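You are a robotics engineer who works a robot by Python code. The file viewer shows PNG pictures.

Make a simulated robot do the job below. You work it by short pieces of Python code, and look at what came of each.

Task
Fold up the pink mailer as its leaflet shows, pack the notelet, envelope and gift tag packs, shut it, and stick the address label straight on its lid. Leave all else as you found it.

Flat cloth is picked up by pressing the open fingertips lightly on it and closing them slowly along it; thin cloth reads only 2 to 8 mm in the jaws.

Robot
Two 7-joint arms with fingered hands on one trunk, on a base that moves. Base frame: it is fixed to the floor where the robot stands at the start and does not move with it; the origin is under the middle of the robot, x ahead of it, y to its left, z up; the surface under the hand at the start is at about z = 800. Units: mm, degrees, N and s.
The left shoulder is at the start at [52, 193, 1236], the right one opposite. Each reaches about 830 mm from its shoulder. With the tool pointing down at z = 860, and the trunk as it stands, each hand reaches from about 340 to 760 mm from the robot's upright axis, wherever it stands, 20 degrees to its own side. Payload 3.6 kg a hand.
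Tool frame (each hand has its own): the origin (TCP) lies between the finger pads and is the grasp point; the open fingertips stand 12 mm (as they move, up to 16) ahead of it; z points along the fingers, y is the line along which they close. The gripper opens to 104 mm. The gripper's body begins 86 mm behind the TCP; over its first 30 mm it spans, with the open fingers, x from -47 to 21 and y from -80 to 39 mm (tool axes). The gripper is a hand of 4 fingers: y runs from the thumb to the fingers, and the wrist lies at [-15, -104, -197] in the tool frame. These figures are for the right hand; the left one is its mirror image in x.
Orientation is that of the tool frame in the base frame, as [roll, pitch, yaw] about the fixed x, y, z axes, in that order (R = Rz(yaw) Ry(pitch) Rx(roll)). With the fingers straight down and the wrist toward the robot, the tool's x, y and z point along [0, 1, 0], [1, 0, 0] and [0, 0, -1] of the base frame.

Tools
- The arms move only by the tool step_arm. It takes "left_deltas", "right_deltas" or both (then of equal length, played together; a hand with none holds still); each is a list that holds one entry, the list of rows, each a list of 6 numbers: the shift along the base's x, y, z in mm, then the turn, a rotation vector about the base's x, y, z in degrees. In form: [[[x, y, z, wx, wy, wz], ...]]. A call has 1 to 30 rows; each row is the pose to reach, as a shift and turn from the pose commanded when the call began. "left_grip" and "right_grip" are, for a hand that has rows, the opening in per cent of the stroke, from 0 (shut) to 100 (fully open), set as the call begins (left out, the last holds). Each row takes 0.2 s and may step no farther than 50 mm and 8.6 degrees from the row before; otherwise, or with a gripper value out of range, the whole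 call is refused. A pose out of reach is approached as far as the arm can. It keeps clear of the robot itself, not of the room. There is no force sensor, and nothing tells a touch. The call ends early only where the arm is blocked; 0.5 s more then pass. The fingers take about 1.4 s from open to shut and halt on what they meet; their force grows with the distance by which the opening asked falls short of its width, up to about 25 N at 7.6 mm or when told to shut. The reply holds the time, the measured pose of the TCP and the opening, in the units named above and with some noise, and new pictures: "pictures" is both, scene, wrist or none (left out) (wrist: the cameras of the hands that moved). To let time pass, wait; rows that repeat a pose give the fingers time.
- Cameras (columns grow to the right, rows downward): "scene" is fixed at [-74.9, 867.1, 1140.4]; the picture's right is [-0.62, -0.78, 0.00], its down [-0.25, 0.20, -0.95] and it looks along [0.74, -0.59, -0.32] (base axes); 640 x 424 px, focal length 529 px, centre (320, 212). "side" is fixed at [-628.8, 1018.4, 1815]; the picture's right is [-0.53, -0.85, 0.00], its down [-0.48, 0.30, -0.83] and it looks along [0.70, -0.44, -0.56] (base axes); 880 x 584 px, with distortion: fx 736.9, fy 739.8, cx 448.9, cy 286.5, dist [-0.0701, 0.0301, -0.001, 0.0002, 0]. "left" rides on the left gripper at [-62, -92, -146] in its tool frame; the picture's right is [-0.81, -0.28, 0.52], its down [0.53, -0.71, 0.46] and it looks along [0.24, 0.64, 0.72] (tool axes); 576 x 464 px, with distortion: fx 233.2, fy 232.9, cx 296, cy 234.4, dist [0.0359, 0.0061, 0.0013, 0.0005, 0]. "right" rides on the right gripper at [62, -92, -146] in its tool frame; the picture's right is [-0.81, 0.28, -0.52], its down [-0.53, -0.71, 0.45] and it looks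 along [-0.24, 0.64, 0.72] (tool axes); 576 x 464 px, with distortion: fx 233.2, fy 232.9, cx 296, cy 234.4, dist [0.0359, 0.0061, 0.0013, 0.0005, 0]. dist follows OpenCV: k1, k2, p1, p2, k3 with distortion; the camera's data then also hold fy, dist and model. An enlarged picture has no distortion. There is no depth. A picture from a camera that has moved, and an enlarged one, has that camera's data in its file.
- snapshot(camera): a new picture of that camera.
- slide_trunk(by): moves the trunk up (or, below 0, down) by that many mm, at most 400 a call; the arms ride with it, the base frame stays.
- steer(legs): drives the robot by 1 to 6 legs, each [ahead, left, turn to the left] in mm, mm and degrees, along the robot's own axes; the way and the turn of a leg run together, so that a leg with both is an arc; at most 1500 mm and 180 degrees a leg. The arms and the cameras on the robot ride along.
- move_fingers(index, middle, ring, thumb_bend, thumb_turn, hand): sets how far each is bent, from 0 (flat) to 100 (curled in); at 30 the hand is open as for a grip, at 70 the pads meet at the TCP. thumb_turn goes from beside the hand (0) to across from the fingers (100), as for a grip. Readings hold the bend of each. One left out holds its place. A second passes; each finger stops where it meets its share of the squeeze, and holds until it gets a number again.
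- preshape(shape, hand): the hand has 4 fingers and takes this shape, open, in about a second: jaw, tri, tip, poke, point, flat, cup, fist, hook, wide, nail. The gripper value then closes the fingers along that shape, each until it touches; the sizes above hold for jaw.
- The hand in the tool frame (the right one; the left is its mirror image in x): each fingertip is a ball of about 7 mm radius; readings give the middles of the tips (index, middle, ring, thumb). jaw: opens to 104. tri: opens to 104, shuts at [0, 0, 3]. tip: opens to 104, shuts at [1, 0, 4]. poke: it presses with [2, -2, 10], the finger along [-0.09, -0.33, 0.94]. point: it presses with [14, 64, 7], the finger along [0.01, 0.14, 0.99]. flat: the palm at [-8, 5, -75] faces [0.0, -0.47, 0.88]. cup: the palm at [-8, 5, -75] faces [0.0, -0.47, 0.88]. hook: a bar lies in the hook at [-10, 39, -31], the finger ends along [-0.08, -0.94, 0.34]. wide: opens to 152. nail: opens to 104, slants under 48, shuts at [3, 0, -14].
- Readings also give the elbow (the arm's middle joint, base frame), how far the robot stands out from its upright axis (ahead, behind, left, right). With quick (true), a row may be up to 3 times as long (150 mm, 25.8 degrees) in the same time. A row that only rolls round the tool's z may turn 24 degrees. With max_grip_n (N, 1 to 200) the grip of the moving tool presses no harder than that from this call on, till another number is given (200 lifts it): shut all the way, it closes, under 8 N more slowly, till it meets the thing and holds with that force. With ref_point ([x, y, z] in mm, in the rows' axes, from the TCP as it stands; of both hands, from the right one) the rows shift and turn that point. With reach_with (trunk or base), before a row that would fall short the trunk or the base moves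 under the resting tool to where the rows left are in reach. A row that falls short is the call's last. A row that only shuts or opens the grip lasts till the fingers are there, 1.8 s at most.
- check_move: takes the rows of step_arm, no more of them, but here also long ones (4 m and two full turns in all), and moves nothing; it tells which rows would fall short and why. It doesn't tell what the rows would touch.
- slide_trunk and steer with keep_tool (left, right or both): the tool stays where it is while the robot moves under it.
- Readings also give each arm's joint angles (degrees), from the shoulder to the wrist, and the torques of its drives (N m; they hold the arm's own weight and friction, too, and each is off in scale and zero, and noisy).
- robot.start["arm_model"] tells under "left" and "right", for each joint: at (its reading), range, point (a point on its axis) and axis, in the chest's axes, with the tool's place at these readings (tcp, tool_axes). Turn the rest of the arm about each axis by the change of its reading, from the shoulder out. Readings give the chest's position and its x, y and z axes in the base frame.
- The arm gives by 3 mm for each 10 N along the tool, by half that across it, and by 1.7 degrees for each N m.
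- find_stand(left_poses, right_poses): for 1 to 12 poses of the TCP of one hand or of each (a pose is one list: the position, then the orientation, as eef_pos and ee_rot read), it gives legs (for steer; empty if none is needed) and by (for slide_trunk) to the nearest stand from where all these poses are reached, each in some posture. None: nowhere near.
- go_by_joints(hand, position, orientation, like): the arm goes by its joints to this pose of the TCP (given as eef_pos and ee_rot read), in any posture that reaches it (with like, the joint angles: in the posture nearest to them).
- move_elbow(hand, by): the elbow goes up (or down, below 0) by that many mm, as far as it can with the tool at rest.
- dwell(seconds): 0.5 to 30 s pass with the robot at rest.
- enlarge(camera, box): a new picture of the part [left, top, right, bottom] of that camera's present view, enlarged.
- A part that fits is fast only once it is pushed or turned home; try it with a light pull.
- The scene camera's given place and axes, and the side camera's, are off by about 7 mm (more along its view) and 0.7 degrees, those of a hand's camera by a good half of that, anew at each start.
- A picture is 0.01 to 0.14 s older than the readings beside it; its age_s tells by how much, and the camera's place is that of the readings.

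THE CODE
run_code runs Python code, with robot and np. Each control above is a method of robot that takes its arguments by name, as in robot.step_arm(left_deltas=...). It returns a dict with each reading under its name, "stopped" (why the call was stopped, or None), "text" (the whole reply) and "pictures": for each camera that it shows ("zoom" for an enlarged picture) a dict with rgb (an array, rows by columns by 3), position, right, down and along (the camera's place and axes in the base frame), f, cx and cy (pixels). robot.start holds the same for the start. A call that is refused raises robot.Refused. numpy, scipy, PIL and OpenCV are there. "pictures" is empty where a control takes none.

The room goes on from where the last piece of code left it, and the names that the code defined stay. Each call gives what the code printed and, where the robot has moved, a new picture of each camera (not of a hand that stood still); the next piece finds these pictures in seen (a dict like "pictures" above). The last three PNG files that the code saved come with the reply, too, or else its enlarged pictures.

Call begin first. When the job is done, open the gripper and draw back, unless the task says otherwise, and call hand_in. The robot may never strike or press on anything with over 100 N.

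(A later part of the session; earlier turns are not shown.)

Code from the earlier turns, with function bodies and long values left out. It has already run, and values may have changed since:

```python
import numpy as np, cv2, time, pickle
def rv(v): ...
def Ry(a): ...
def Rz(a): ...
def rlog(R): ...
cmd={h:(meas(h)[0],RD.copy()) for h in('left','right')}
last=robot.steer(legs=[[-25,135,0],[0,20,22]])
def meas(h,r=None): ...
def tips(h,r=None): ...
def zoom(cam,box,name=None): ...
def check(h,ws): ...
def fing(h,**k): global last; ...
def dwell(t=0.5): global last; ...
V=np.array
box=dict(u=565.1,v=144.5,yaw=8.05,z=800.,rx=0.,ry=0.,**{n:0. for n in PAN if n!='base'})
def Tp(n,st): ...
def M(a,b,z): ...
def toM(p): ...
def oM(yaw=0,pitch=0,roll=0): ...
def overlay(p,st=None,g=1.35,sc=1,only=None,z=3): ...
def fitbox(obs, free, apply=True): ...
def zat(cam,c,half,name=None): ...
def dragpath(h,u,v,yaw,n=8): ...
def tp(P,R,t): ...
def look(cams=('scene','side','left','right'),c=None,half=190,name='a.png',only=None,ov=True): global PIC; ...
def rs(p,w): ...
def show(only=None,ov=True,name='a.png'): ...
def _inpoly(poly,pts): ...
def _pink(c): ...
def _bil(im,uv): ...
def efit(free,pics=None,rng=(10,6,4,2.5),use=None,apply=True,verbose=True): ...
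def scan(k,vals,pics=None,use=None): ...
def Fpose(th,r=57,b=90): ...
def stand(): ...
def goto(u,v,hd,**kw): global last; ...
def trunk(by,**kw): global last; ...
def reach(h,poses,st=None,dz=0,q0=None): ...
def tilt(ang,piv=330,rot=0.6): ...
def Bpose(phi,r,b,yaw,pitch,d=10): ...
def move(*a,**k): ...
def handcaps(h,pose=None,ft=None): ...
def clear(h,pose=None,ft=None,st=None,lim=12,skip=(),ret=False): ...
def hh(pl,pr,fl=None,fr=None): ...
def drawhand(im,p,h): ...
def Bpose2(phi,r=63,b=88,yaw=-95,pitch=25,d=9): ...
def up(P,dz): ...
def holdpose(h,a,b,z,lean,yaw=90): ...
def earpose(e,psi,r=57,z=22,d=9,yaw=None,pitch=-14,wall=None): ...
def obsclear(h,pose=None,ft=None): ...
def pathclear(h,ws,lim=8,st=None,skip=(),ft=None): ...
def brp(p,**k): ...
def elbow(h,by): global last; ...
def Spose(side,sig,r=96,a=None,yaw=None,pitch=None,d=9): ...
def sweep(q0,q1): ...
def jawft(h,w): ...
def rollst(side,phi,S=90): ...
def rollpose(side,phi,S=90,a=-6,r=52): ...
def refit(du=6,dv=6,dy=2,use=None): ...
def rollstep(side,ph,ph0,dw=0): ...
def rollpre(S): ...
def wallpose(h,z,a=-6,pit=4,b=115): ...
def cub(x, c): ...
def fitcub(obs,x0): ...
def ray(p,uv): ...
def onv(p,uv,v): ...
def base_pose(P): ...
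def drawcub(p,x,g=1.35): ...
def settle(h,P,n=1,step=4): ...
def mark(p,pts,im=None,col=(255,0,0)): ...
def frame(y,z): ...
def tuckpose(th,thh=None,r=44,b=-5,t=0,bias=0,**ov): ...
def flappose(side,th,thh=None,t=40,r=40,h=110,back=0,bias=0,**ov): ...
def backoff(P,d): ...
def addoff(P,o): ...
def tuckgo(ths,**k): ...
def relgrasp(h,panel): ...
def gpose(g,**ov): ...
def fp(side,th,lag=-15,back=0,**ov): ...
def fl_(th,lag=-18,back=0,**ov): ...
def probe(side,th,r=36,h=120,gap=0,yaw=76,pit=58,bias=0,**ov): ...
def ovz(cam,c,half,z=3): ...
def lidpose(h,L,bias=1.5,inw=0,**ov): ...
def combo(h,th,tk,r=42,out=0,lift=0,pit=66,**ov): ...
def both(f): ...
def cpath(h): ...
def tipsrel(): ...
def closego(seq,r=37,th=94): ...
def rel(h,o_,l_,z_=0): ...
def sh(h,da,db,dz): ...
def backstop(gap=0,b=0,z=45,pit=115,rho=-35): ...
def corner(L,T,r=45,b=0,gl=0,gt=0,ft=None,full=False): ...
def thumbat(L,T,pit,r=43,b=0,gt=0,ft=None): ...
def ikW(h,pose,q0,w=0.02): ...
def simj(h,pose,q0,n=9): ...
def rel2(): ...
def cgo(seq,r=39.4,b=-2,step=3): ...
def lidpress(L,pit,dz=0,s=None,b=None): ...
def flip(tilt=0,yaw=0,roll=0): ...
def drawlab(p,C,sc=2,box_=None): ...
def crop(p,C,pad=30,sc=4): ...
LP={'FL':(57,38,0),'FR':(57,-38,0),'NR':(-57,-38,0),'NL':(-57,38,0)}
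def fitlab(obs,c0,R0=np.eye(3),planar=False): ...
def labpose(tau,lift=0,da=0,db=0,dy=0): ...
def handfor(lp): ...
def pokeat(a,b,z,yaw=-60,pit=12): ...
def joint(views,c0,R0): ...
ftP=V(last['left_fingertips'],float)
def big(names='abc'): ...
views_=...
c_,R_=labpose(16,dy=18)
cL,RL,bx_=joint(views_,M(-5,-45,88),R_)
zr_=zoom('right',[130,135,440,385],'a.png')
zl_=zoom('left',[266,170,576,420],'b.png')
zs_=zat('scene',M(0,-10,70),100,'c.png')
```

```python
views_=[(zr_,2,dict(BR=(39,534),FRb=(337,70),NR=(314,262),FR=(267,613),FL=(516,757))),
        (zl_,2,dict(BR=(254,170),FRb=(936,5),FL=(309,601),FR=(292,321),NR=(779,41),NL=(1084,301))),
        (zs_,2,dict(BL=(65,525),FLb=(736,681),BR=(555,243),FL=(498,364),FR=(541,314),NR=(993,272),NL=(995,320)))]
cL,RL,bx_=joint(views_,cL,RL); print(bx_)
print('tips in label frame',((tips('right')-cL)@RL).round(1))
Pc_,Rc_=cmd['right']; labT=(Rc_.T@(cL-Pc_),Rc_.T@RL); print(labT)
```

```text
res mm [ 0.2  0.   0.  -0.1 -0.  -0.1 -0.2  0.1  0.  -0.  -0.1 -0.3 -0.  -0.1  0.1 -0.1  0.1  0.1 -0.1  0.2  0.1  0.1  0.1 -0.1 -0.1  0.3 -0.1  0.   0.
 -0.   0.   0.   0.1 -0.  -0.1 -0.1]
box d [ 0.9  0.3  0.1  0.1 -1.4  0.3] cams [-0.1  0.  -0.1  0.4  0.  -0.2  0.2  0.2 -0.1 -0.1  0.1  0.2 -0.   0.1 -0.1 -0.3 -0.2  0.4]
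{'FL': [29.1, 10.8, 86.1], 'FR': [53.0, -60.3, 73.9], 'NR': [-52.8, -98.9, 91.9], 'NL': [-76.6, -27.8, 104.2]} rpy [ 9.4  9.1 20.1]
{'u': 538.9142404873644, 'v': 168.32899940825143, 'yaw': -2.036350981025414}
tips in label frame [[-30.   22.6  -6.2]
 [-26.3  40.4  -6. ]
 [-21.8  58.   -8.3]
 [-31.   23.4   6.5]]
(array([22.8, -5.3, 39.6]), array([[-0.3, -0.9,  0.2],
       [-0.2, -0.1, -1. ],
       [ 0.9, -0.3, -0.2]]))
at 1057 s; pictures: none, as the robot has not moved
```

```python
ftF=V([[-6.,30,4],[9,-4,-46],[25,-7,-55],[0,-31,3.]])
def fencepose(a=60.5,b=-21,z=80,lean=-12,ft=None,dy=0):
    ft=ftF if ft is None else ft
    d=ft[0]-ft[3]; d=d/np.linalg.norm(d); zt=V([0,0,1.])-d*d[2]; zt/=np.linalg.norm(zt); A=np.c_[np.cross(d,zt),d,zt]
    R=Rz(box['yaw']+dy)@Ry(lean)@frame([0,-1,0],[0,0,-1])@A.T
    return (M(a,b,z)-R@(ft[0]+ft[3])/2,R)
for tau in(13,15,17):
    H_=handfor(labpose(tau)); print(tau,toM(H_[0]).round(1),toM(H_[0]+H_[1]@V([-15,-104,-197])).round(),clear('right',H_,lim=10),hh(fencepose(),H_,fl=ftF))
F_=fencepose(); print(toM(F_[0]+F_[1]@V([15,-104,-197])).round())
H_=handfor(labpose(15))
for st_ in([20,151,0],[20,230,0],[50,250,0],[30,280,-10],[40,250,-15]):
    print(st_); reach('right',[H_,(H_[0]+V([-45,0,0]),H_[1])],st=st_,q0=last['right_joint angles']); reach('left',[F_],st=st_,q0=last['left_joint angles'])
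```

```text
13 [-29.9  12.7  90.6] [-150.  106.  254.] F-m1:-2 F-r1:-1 Lid-m2:-1 Lid-m1:-1 Lid-r2:0 Lid-r1:0 Tuck-m1:1 F-m2:2 F-r2:2 Lid-r3:2 Tuck-r1:2 Tuck-m2:2 Lid-m3:3 Tuck-r2:3 F-i1:6 F-i2:6 Lid-i3:7 Lid-i2:7 Lid-i1:8 Tuck-i2:9 Tuck-i1:9 ('cam', 'flange', 25)
15 [-29.3  12.7  93.6] [-143.  106.  261.] F-m1:3 F-r1:4 Lid-m2:4 Lid-m1:4 F-m2:5 Lid-r2:5 Lid-r1:5 F-r2:6 Lid-r3:6 Lid-m3:6 Tuck-m1:6 Tuck-m2:6 Tuck-r1:6 Tuck-r2:7 Lid-i3:10 ('cam', 'flange', 19)
17 [-28.5  12.7  96.6] [-136.  106.  268.] F-m1:8 F-r1:8 Lid-m2:8 Lid-m1:8 Lid-r3:8 F-m2:9 Lid-r2:9 Lid-r1:9 F-r2:10 Lid-m3:10 ('cam', 'flange', 13)
[ 27.  87. 276.]
[20, 151, 0]
right tcp [509.3 181.8 893.6] err 0.0 [  70   -4  -75   81   18 -112 -100] elbow [ 310.2    5.  1043.6] wrist [ 399.   279.8 1061.8]
right tcp [464.3 181.8 893.6] err 0.0 [  79   -1  -91   90   35 -112  -82] elbow [ 335.7   -8.6 1076.2] wrist [ 354.   279.9 1061.8]
left tcp [599.9 144.5 884.1] err 0.0 [ 93  23 -89  68 101 -43 -58] elbow [ 353.9  436.8 1145.2] wrist [ 568.   254.3 1076.3]
[20, 230, 0]
right tcp [509.3 181.8 893.6] err 0.0 [  71   11  -77   96   23 -112  -98] elbow [ 314.4    3.6 1045.1] wrist [ 399.   279.8 1061.8]
right tcp [464.3 181.8 893.6] err 0.0 [  79   13  -90  104   35 -112  -82] elbow [ 334.2   -8.5 1075.6] wrist [ 354.   279.9 1061.8]
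left tcp [599.9 144.5 884.1] err 0.0 [ 94  11 -91  60  99 -41 -52] elbow [ 368.   452.  1145.3] wrist [ 568.   254.3 1076.3]
[50, 250, 0]
right tcp [509.3 181.8 893.6] err 0.0 [  76   16  -85  105   30 -112  -88] elbow [ 353.2   -5.9 1064.4] wrist [ 399.   279.8 1061.8]
right tcp [464.3 181.8 893.6] err 0.0 [  82   17  -96  112   39 -112  -74] elbow [ 368.2   -7.9 1089.1] wrist [ 354.   279.9 1061.8]
left tcp [599.9 144.5 884.1] err 0.0 [ 95  12 -96  69  93 -37 -40] elbow [ 399.3  477.3 1151.6] wrist [ 568.   254.3 1076.3]
[30, 280, -10]
right tcp [509.3 181.8 893.6] err 0.0 [  59    5  -65   97    5 -112 -119] elbow [ 246.4   41.4 1001.6] wrist [ 399.   279.9 1061.8]
right tcp [464.3 181.8 893.6] err 0.0 [  74   12  -86  106   26 -112  -94] elbow [ 284.7   -1.  1053. ] wrist [ 354.   279.8 1061.8]
left tcp [599.9 144.5 884.1] err 0.0 [ 96  20 -96  70  91 -35 -35] elbow [ 414.2  485.9 1157.2] wrist [ 568.   254.3 1076.3]
[40, 250, -15]
right tcp [509.3 181.8 893.6] err 0.0 [  60   -4  -69   91    3 -111 -118] elbow [ 245.8   41.  1004.8] wrist [ 399.   279.9 1061.8]
right tcp [464.3 181.8 893.6] err 0.0 [  74    2  -89  100   26 -112  -94] elbow [ 285.6   -1.2 1053.4] wrist [ 354.   279.9 1061.8]
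left tcp [599.9 144.5 884.1] err 0.0 [ 96  34 -97  83  86 -33 -28] elbow [ 433.2  495.  1164.4] wrist [ 568.   254.3 1076.3]
at 1057 s; pictures: none, as the robot has not moved
```

```python
pin=V([-30.5,23,0])
def swiv(lp,psi):
    c_,R_=lp; p_=c_+R_@pin; R2=R_@Rz(psi); return (p_-R2@pin,R2)
def pushpose(lp,gap=0,x=42):
    X_=toM(lp[0]+lp[1]@V([x,38+7+gap,0.5])); return pokeat(X_[0],X_[1],X_[2]+2.2,yaw=-65,pit=20)
for tau in(15,17,19):
    H_=handfor(swiv(labpose(tau),22)); print(tau,toM(H_[0]).round(1),toM(H_[0]+H_[1]@V([-15,-104,-197])).round(),clear('right',H_,lim=8),hh(fencepose(),H_,fl=ftF))
Lf=labpose(16,lift=12); Hs=handfor(swiv(Lf,22))
print('rot',np.linalg.norm(rlog(Hs[1]@cmd['right'][1].T)),{k:toM(swiv(Lf,22)[0]+swiv(Lf,22)[1]@V(LP[k],float)).round().tolist() for k in LP})
print(check('right',[up(cmd['right'],15),Hs,handfor(swiv(labpose(16),22))]))
wsL=[up(pushpose(swiv(Lf,22),10),30),pushpose(swiv(Lf,22),10)]+[pushpose(swiv(Lf,p_)) for p_ in(22,15,8,0)]
print([hh(P_,Hs) for P_ in wsL],[toM(P_[0]+P_[1]@ftP[0]).round().tolist() for P_ in wsL]); print(check('left',wsL))
reach('right',[Hs,(Hs[0]+V([-45,0,-12]),Hs[1])])
```

```text
15 [-33.   11.6  94.6] [-170.   41.  268.] F-m2:4 F-m1:4 Lid-m2:6 Lid-m1:6 F-r2:7 Tuck-m2:7 Tuck-m1:7 F-r1:8 ('cam', 'flange', 47)
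17 [-32.2  11.6  97.8] [-163.   41.  276.]  ('cam', 'flange', 42)
19 [-31.3  11.6 100.8] [-156.   41.  284.]  ('cam', 'flange', 37)
rot 7.323472139613643 {'FL': [45.0, 49.0, 89.0], 'FR': [73.0, -22.0, 81.0], 'NR': [-29.0, -64.0, 110.0], 'NL': [-56.0, 6.0, 118.0]}
every row is in reach
right fingertips at the last pose, as now bent (base frame): [[405.0, 353.0, 890.0], [396.0, 369.0, 892.0], [387.0, 384.0, 891.0], [407.0, 354.0, 902.0]]
[('i3', 'r3', 54), ('i3', 'r3', 49), ('i3', 'r3', 50), ('t2', 'r3', 51), ('t2', 'r3', 49), ('t2', 'r3', 48)] [[26.0, 59.0, 127.0], [26.0, 59.0, 97.0], [30.0, 50.0, 96.0], [35.0, 42.0, 94.0], [39.0, 34.0, 93.0], [43.0, 24.0, 92.0]]
every row is in reach
left fingertips at the last pose, as now bent (base frame): [[465.0, 397.0, 891.0], [460.0, 419.0, 937.0], [467.0, 435.0, 943.0], [450.0, 407.0, 931.0]]
right tcp [505.9 180.8 908.2] err 0.0 [  60    5  -64  101   10 -107 -124] elbow [ 278.2  -46.  1004.5] wrist [ 373.1  215.3 1084.9]
right tcp [460.9 180.8 896.2] err 0.0 [  56    6  -68  108    7 -111 -120] elbow [258.  -52.4 988.3] wrist [ 328.1  215.4 1072.9]
at 1057 s; pictures: scene, side
```

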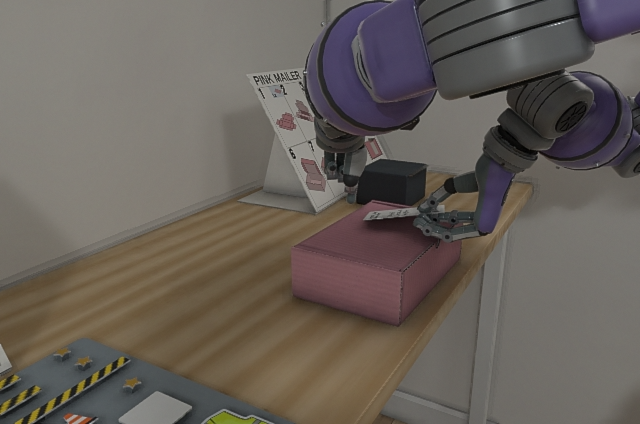

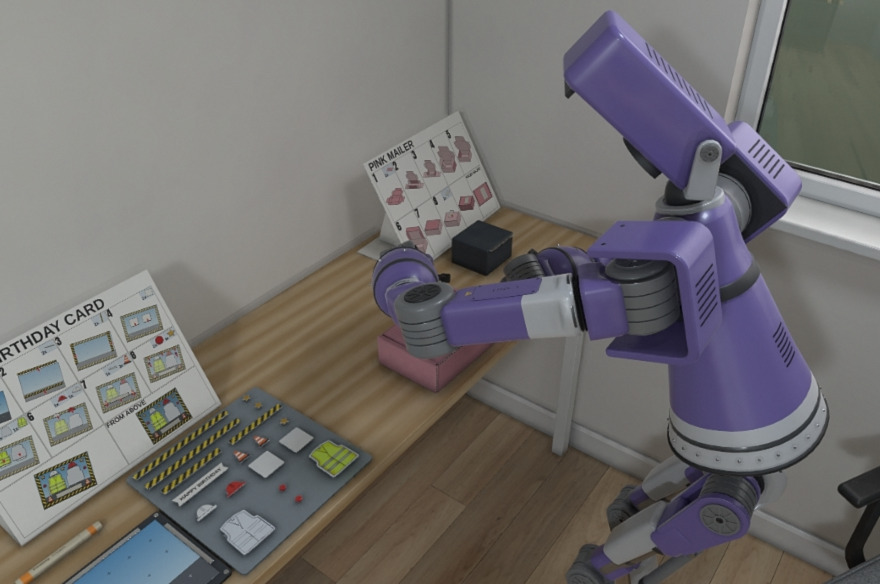

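```python
move(left=[sh('left',0,10,35),up(pushpose(swiv(Lf,22),16),40)],step=20,hold=1)
move(right=[up(cmd['right'],14),Hs],step=5,ast=2,hold=3)
print(last['right_fingertips'])
move(left=[pushpose(swiv(Lf,22),12)],step=10,hold=3); print(toM(tips('left')[0]).round(1))
def tri3(lbox=(250,150,560,400)):
    global zr_,zl_,zs_
    zr_=zoom('right',[130,135,440,385],'a.png'); zl_=zoom('left',list(lbox),'b.png'); zs_=zat('scene',M(0,-10,70),100,'c.png'); big()
tri3((266,120,576,370))
```

```text
left at [566.5 232.3 940.1] err [ 1.1 -0.9 -0.3] [ 0.2 -0.5 -0.1] w 0.0 J [ 85  48 -78  89 113 -35 -51]
right at [506.4 180.9 907.7] err [ 0.5  0.  -0.5] [ 0.1  0.1 -0.2] w 0.3 J [  60    5  -65  102   11 -108 -124]
[[7.0, 5.8, 5.2], [-10.9, 1.7, 2.8], [-28.9, 0.6, 1.6], [10.1, -6.4, 3.3]]
left at [566.7 230.5 898.4] err [ 0.   1.  -1.6] [ 0.2 -0.3  0. ] w 0.0 J [ 80  45 -78  84 116 -33 -58]
[23.6 62.5 94.7]
at 1063 s; pictures: scene, right, left, side, a.png, b.png, c.png
```

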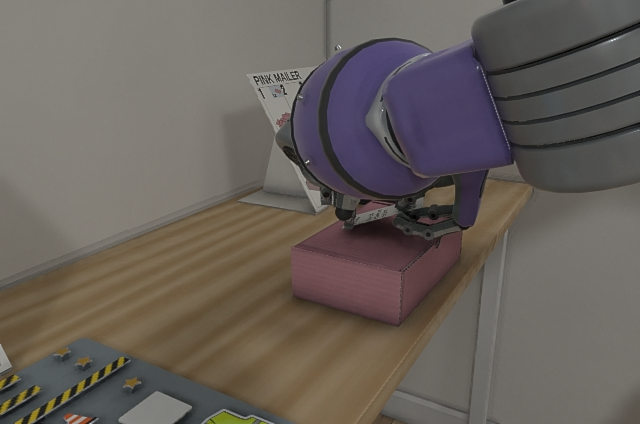

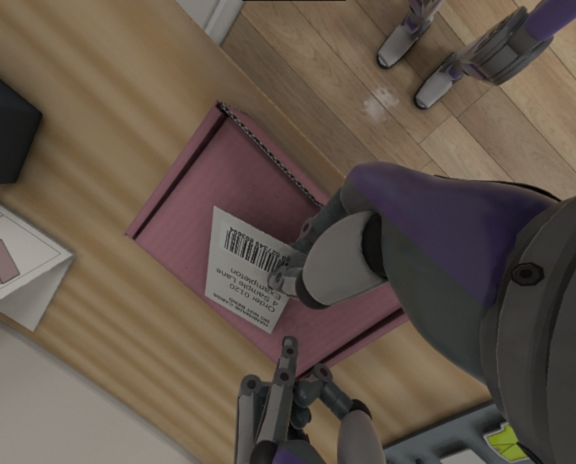

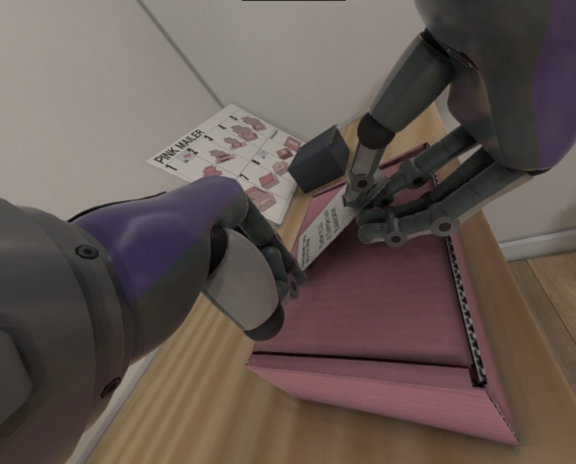

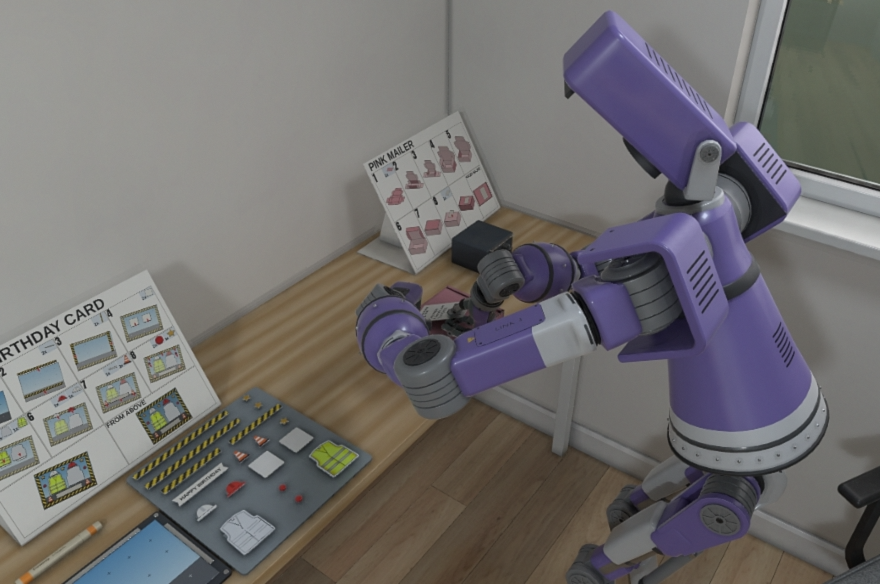

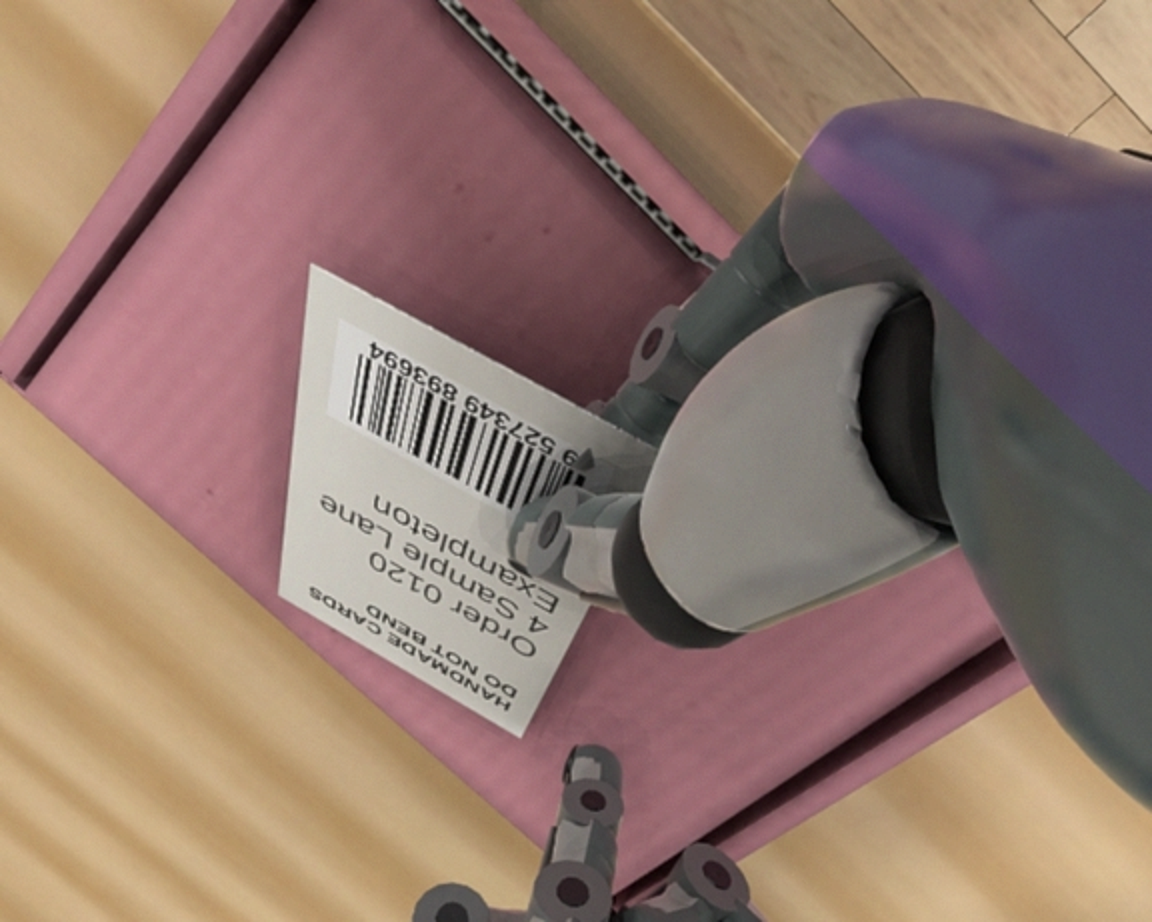

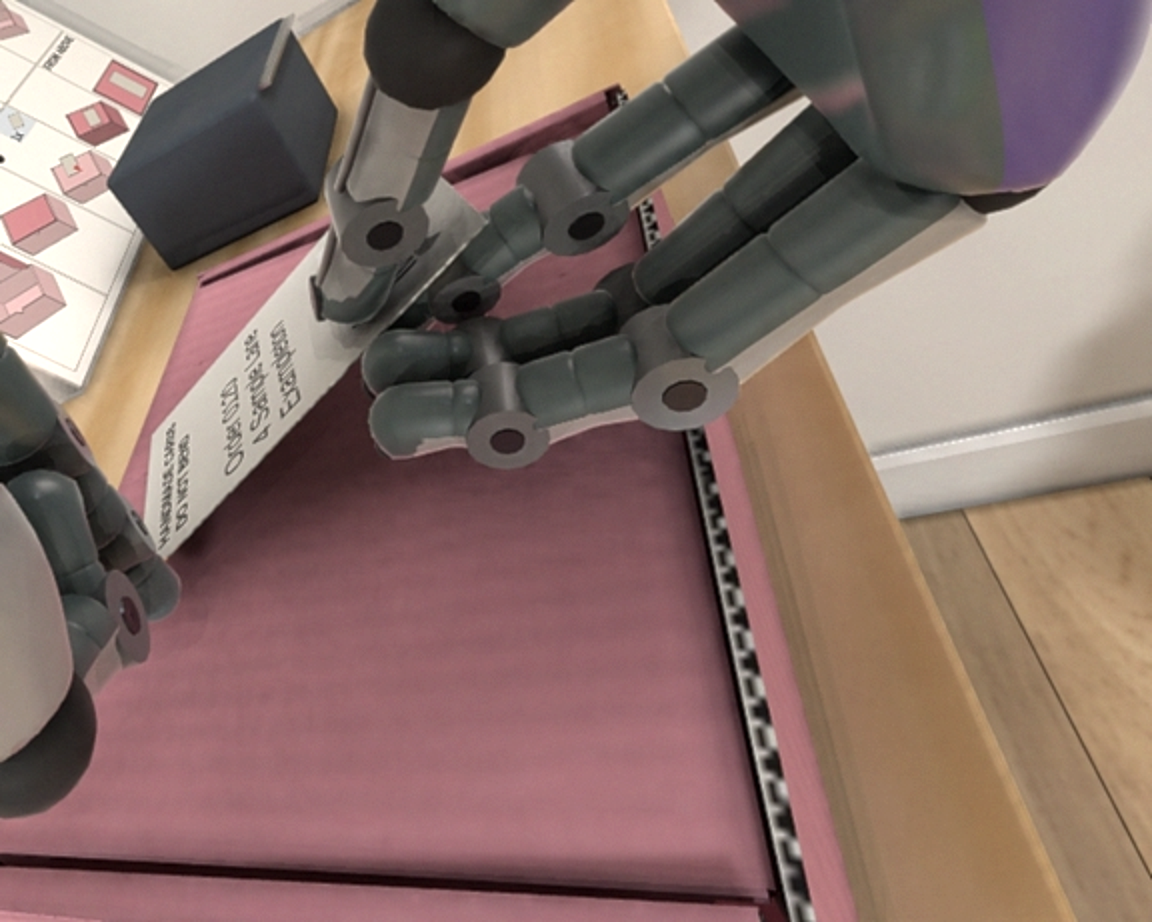

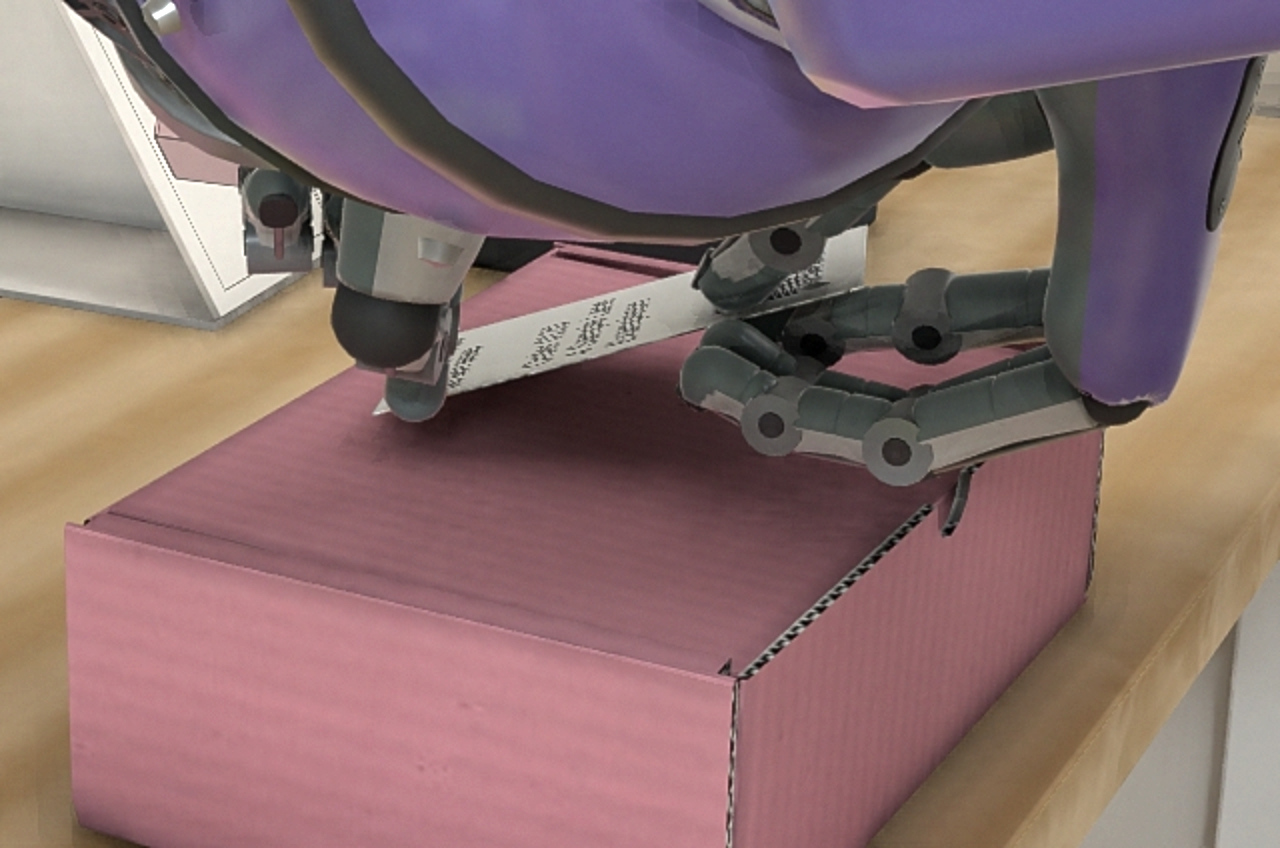

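```python
views_=[(zr_,2,dict(NR=(311,263),FR=(278,595),FL=(521,738))),
        (zl_,2,dict(BR=(197,276),FRb=(619,86),FR=(151,435),NL=(485,218))),
        (zs_,2,dict(BL=(65,525),FLb=(736,681),BR=(555,243),FL=(371,415),NR=(867,226),NL=(865,285)))]
cL,RL,bx_=joint(views_,*swiv(Lf,22)); print(bx_)
print('tips in label frame',((tips('right')-cL)@RL).round(1),((tips('left')[0]-cL)@RL).round(1))
Pc_,Rc_=cmd['right']; labT=(Rc_.T@(cL-Pc_),Rc_.T@RL)
```

```text
res mm [-0.1  0.1  0.2 -0.1 -0.1  0.1 -0.1 -0.1 -0.  -0.2  0.   0.1  0.2  0.2  0.1 -0.1 -0.1  0.3 -0.1  0.1  0.3 -0.2  0.  -0.1 -0.3  0.1]
box d [-0.2 -1.1 -0.1  0.2 -1.4  0.2] cams [ 0.  -0.  -0.  -0.8  0.3 -0.1  0.4 -0.   0.   1.2 -0.7  0.  -0.   0.1  0.  -0.2  0.3  0.3]
{'FL': [41.9, 48.3, 83.1], 'FR': [68.0, -22.5, 74.2], 'NR': [-32.1, -63.9, 109.9], 'NL': [-58.1, 7.0, 118.8]} rpy [ 7.1 18.3 22.5]
{'u': 537.8099446197791, 'v': 166.92343064631623, 'yaw': -2.214975919314952}
tips in label frame [[-26.6  23.8  -6.6]
 [-23.   42.   -6.1]
 [-18.7  59.3  -8.7]
 [-27.1  23.5   6.1]] [42.9 59.9  4.9]
at 1063 s; pictures: none, as the robot has not moved
```

```python
pin=V([-26.8,23.6,0]); pp_=cL+RL@pin; print(toM(pp_))
tauE=np.degrees(np.arcsin((toM(pp_)[2]-73.6)/(57-pin[0]))); RE=Rz(box['yaw'])@Ry(tauE); print(tauE)
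RS=RL.copy()
def lab_t(t):
    R2=rv(rlog(RE@RS.T)*t)@RS; return (pp_-R2@pin,R2)
def pushpose(lp,gap=0,x=32):
    X_=toM(lp[0]+lp[1]@V([x,38+7+gap,0.0])); return pokeat(X_[0],X_[1],X_[2]+1.4,yaw=-65,pit=20)
wsL=[pushpose(lab_t(0),8)]+[pushpose(lab_t(t_)) for t_ in(0,.2,.4,.6)]
print([toM(P_[0]+P_[1]@ftP[0]).round().tolist() for P_ in wsL],[hh(P_,meas('right')) for P_ in wsL])
move(left=wsL,step=3,hold=2); print(toM(tips('left')[0]).round(1),last['right_fingertips'])
tri3((266,120,576,370))
```

```text
[-26.9   3.4 107.7]
23.99489846820725
[[15.0, 52.0, 94.0], [17.0, 45.0, 93.0], [20.0, 41.0, 91.0], [22.0, 37.0, 90.0], [24.0, 33.0, 88.0]] [('i3', 'r3', 35), ('i3', 'r3', 37), ('i3', 'r3', 39), ('t2', 'r3', 37), ('t2', 'r3', 35)]
left at [565.9 200.5 889.6] err [ 1.4 -1.4 -1.4] [ 0.2 -0.3  0. ] w 0.0 J [ 80  42 -80  84 112 -30 -54]
[23.8 32.4 85.9] [[7.0, 5.8, 5.2], [-10.9, 1.7, 2.8], [-28.9, 0.6, 1.6], [10.1, -6.4, 3.3]]
at 1067 s; pictures: scene, left, side, a.png, b.png, c.png
```

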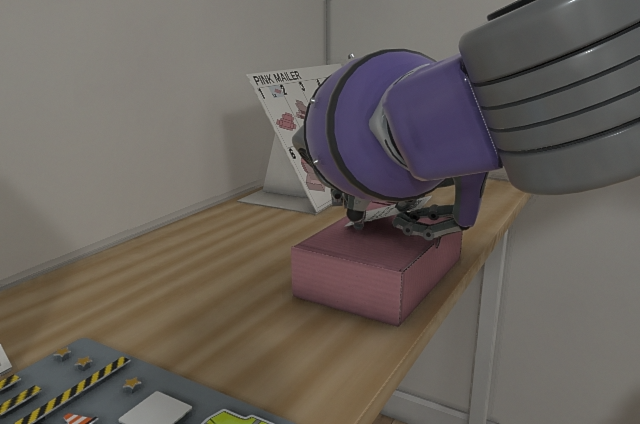

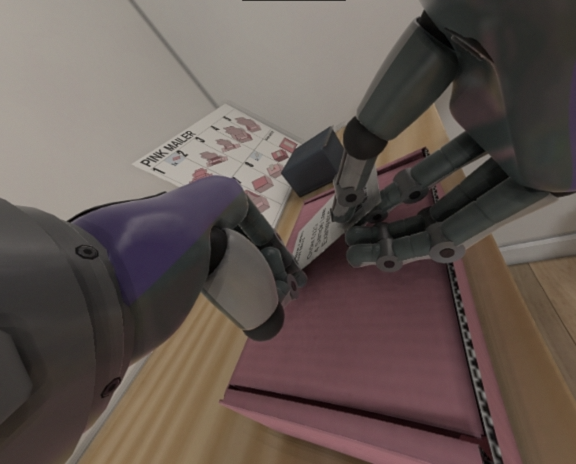

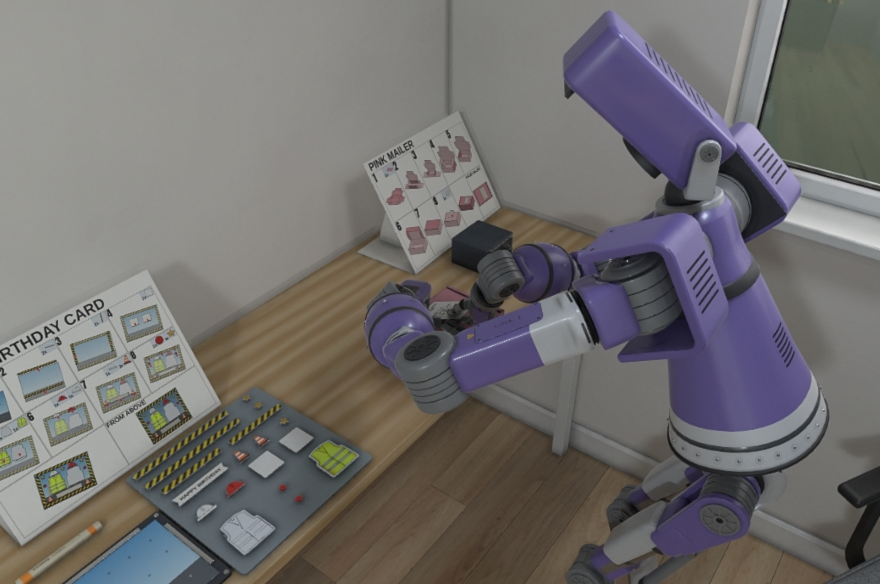

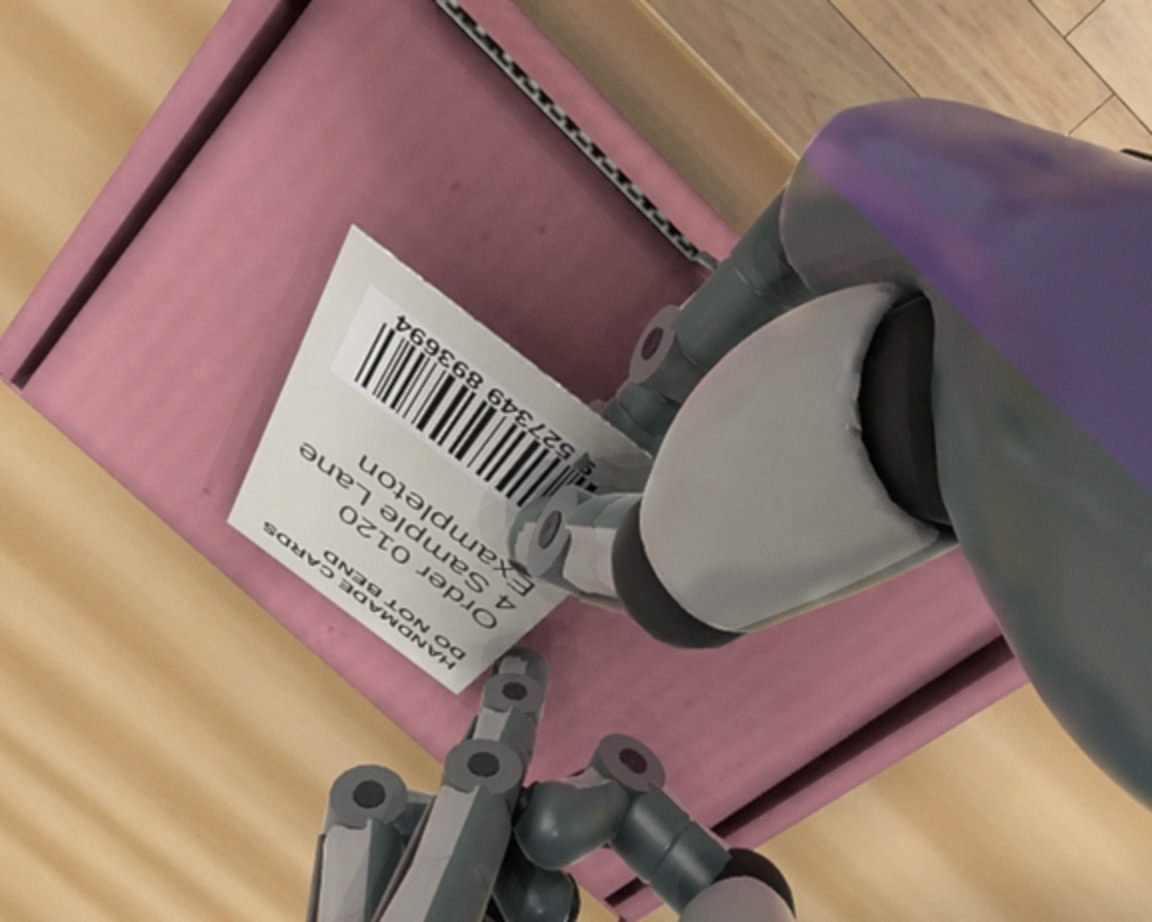

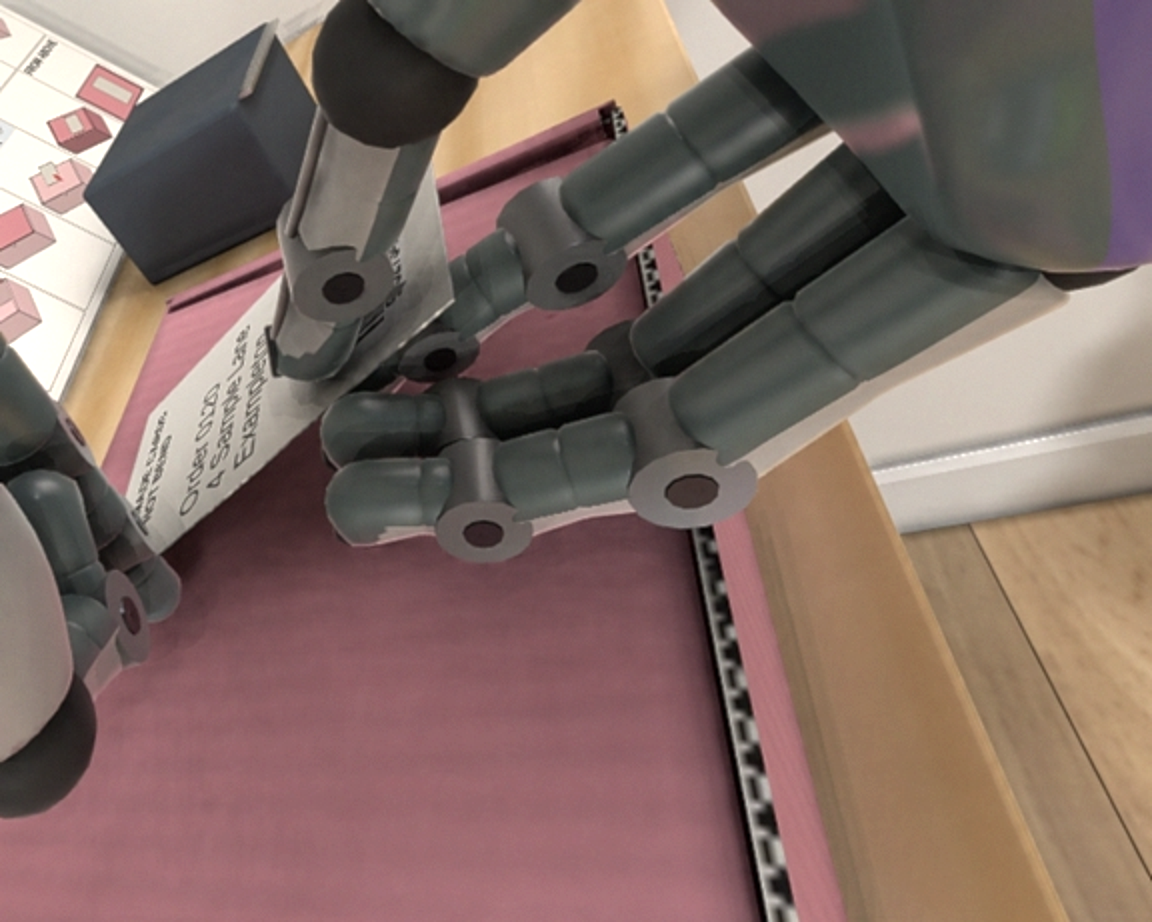

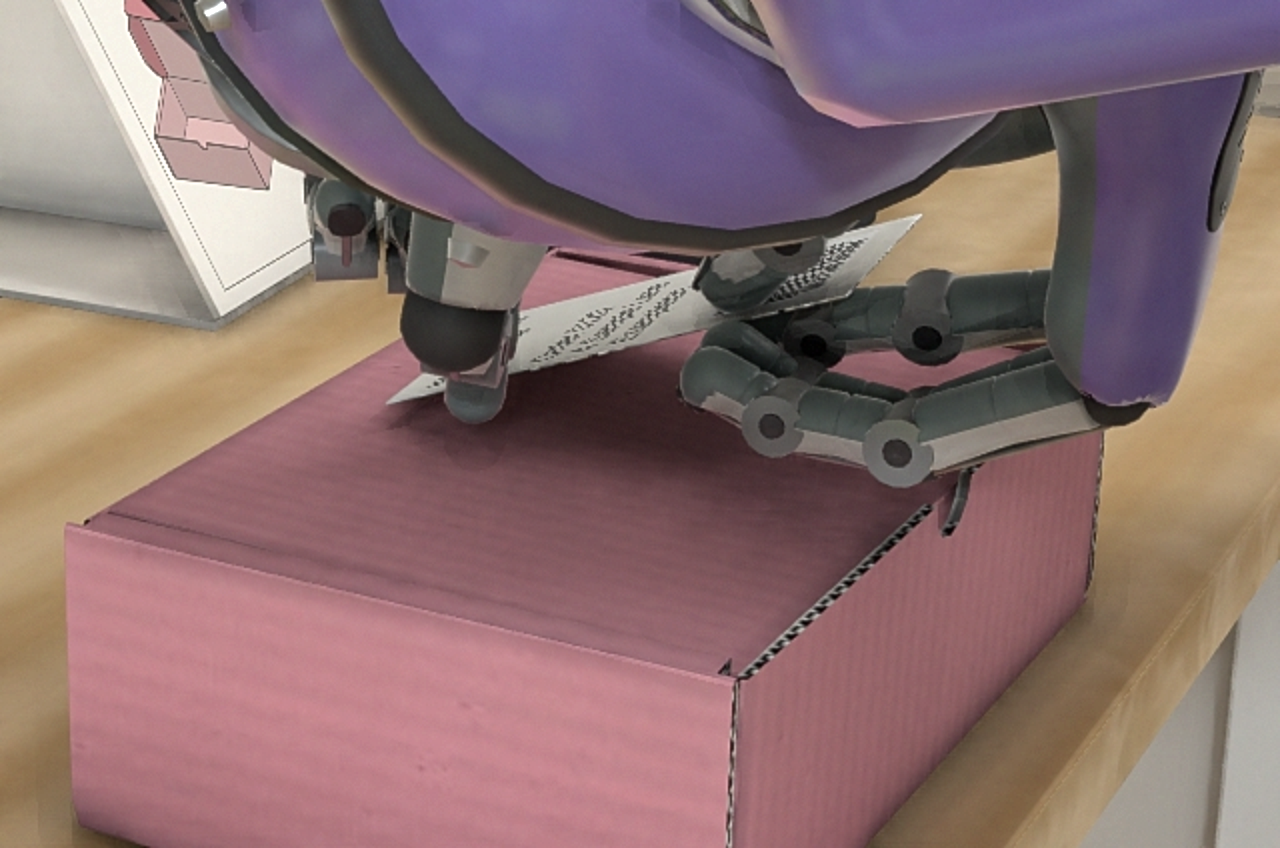

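```python
views_=[(zr_,2,dict(NR=(352,224),FR=(228,521),FL=(457,694),BL=(621,920))),
        (zl_,2,dict(BR=(166,301),FRb=(615,100),NL=(454,301))),
        (zs_,2,dict(BL=(65,525),FLb=(736,681),FL=(386,404),NR=(922,214),NL=(848,296)))]
cL,RL,bx_=joint(views_,*lab_t(.6)); print(bx_)
print('tips in label frame',((tips('right')-cL)@RL).round(1),((tips('left')[0]-cL)@RL).round(1))
```

```text
res mm [-0.1 -0.1 -0.   0.1  0.4 -0.4 -0.2  0.4 -0.  -0.1 -0.1  0.   0.1  0.1  0.3  0.1  0.   0.4 -0.3 -0.4  0.2  0.  -0.2 -0.1]
box d [ 0.7 -0.5  0.2  0.1 -1.3 -0.2] cams [-0.2  0.1  0.   0.6  0.3 -0.7  0.1  0.2 -0.1 -0.5 -0.1 -0.1 -0.   0.1 -0.1 -0.1 -0.2  0.5]
{'FL': [48.4, 30.8, 78.9], 'FR': [58.6, -44.5, 76.2], 'NR': [-47.2, -60.2, 115.7], 'NL': [-57.4, 15.1, 118.3]} rpy [ 2.1 20.2  8.4]
{'u': 538.7716935478553, 'v': 167.50702607119075, 'yaw': -1.9891523051699098}
tips in label frame [[-28.2  24.1  -5.8]
 [-28.8  42.6  -5.1]
 [-28.5  60.5  -7.6]
 [-28.8  23.6   6.9]] [31.4 43.7 -2.2]
at 1067 s; pictures: none, as the robot has not moved
```

```python
d_=-(RL@Rz(-4))[:,1]*8.3
P_,R_=cmd['left']
move(left=[(P_+d_+V([0,0,0.5]),R_)],step=2,hold=2); print(toM(tips('left')[0]).round(1))
move(left=[sh('left',0,10,0),sh('left',10,25,25)],step=8,hold=0)
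move(left=[pokeat(70,20,135,yaw=-65,pit=10)],step=15,hold=3)
tri3((266,150,576,400))
```

```text
left at [566.7 193.2 891.8] err [ 2.  -0.4  0.4] [ 0.2 -0.2  0. ] w 0.0 J [ 81  41 -81  84 111 -29 -52]
[24.9 25.2 88.1]
left at [576.6 217.7 916.2] err [ 1.  -0.5 -0.2] [ 0.2 -0.2  0. ] w 0.0 J [ 82  43 -77  84 113 -34 -54]
left at [610.2 185.6 938.1] err [ 0.  -0.8  0.1] [0.  0.  0.1] w 0.0 J [ 95  33 -86  74 106 -41 -40]
at 1071 s; pictures: scene, left, side, a.png, b.png, c.png
```

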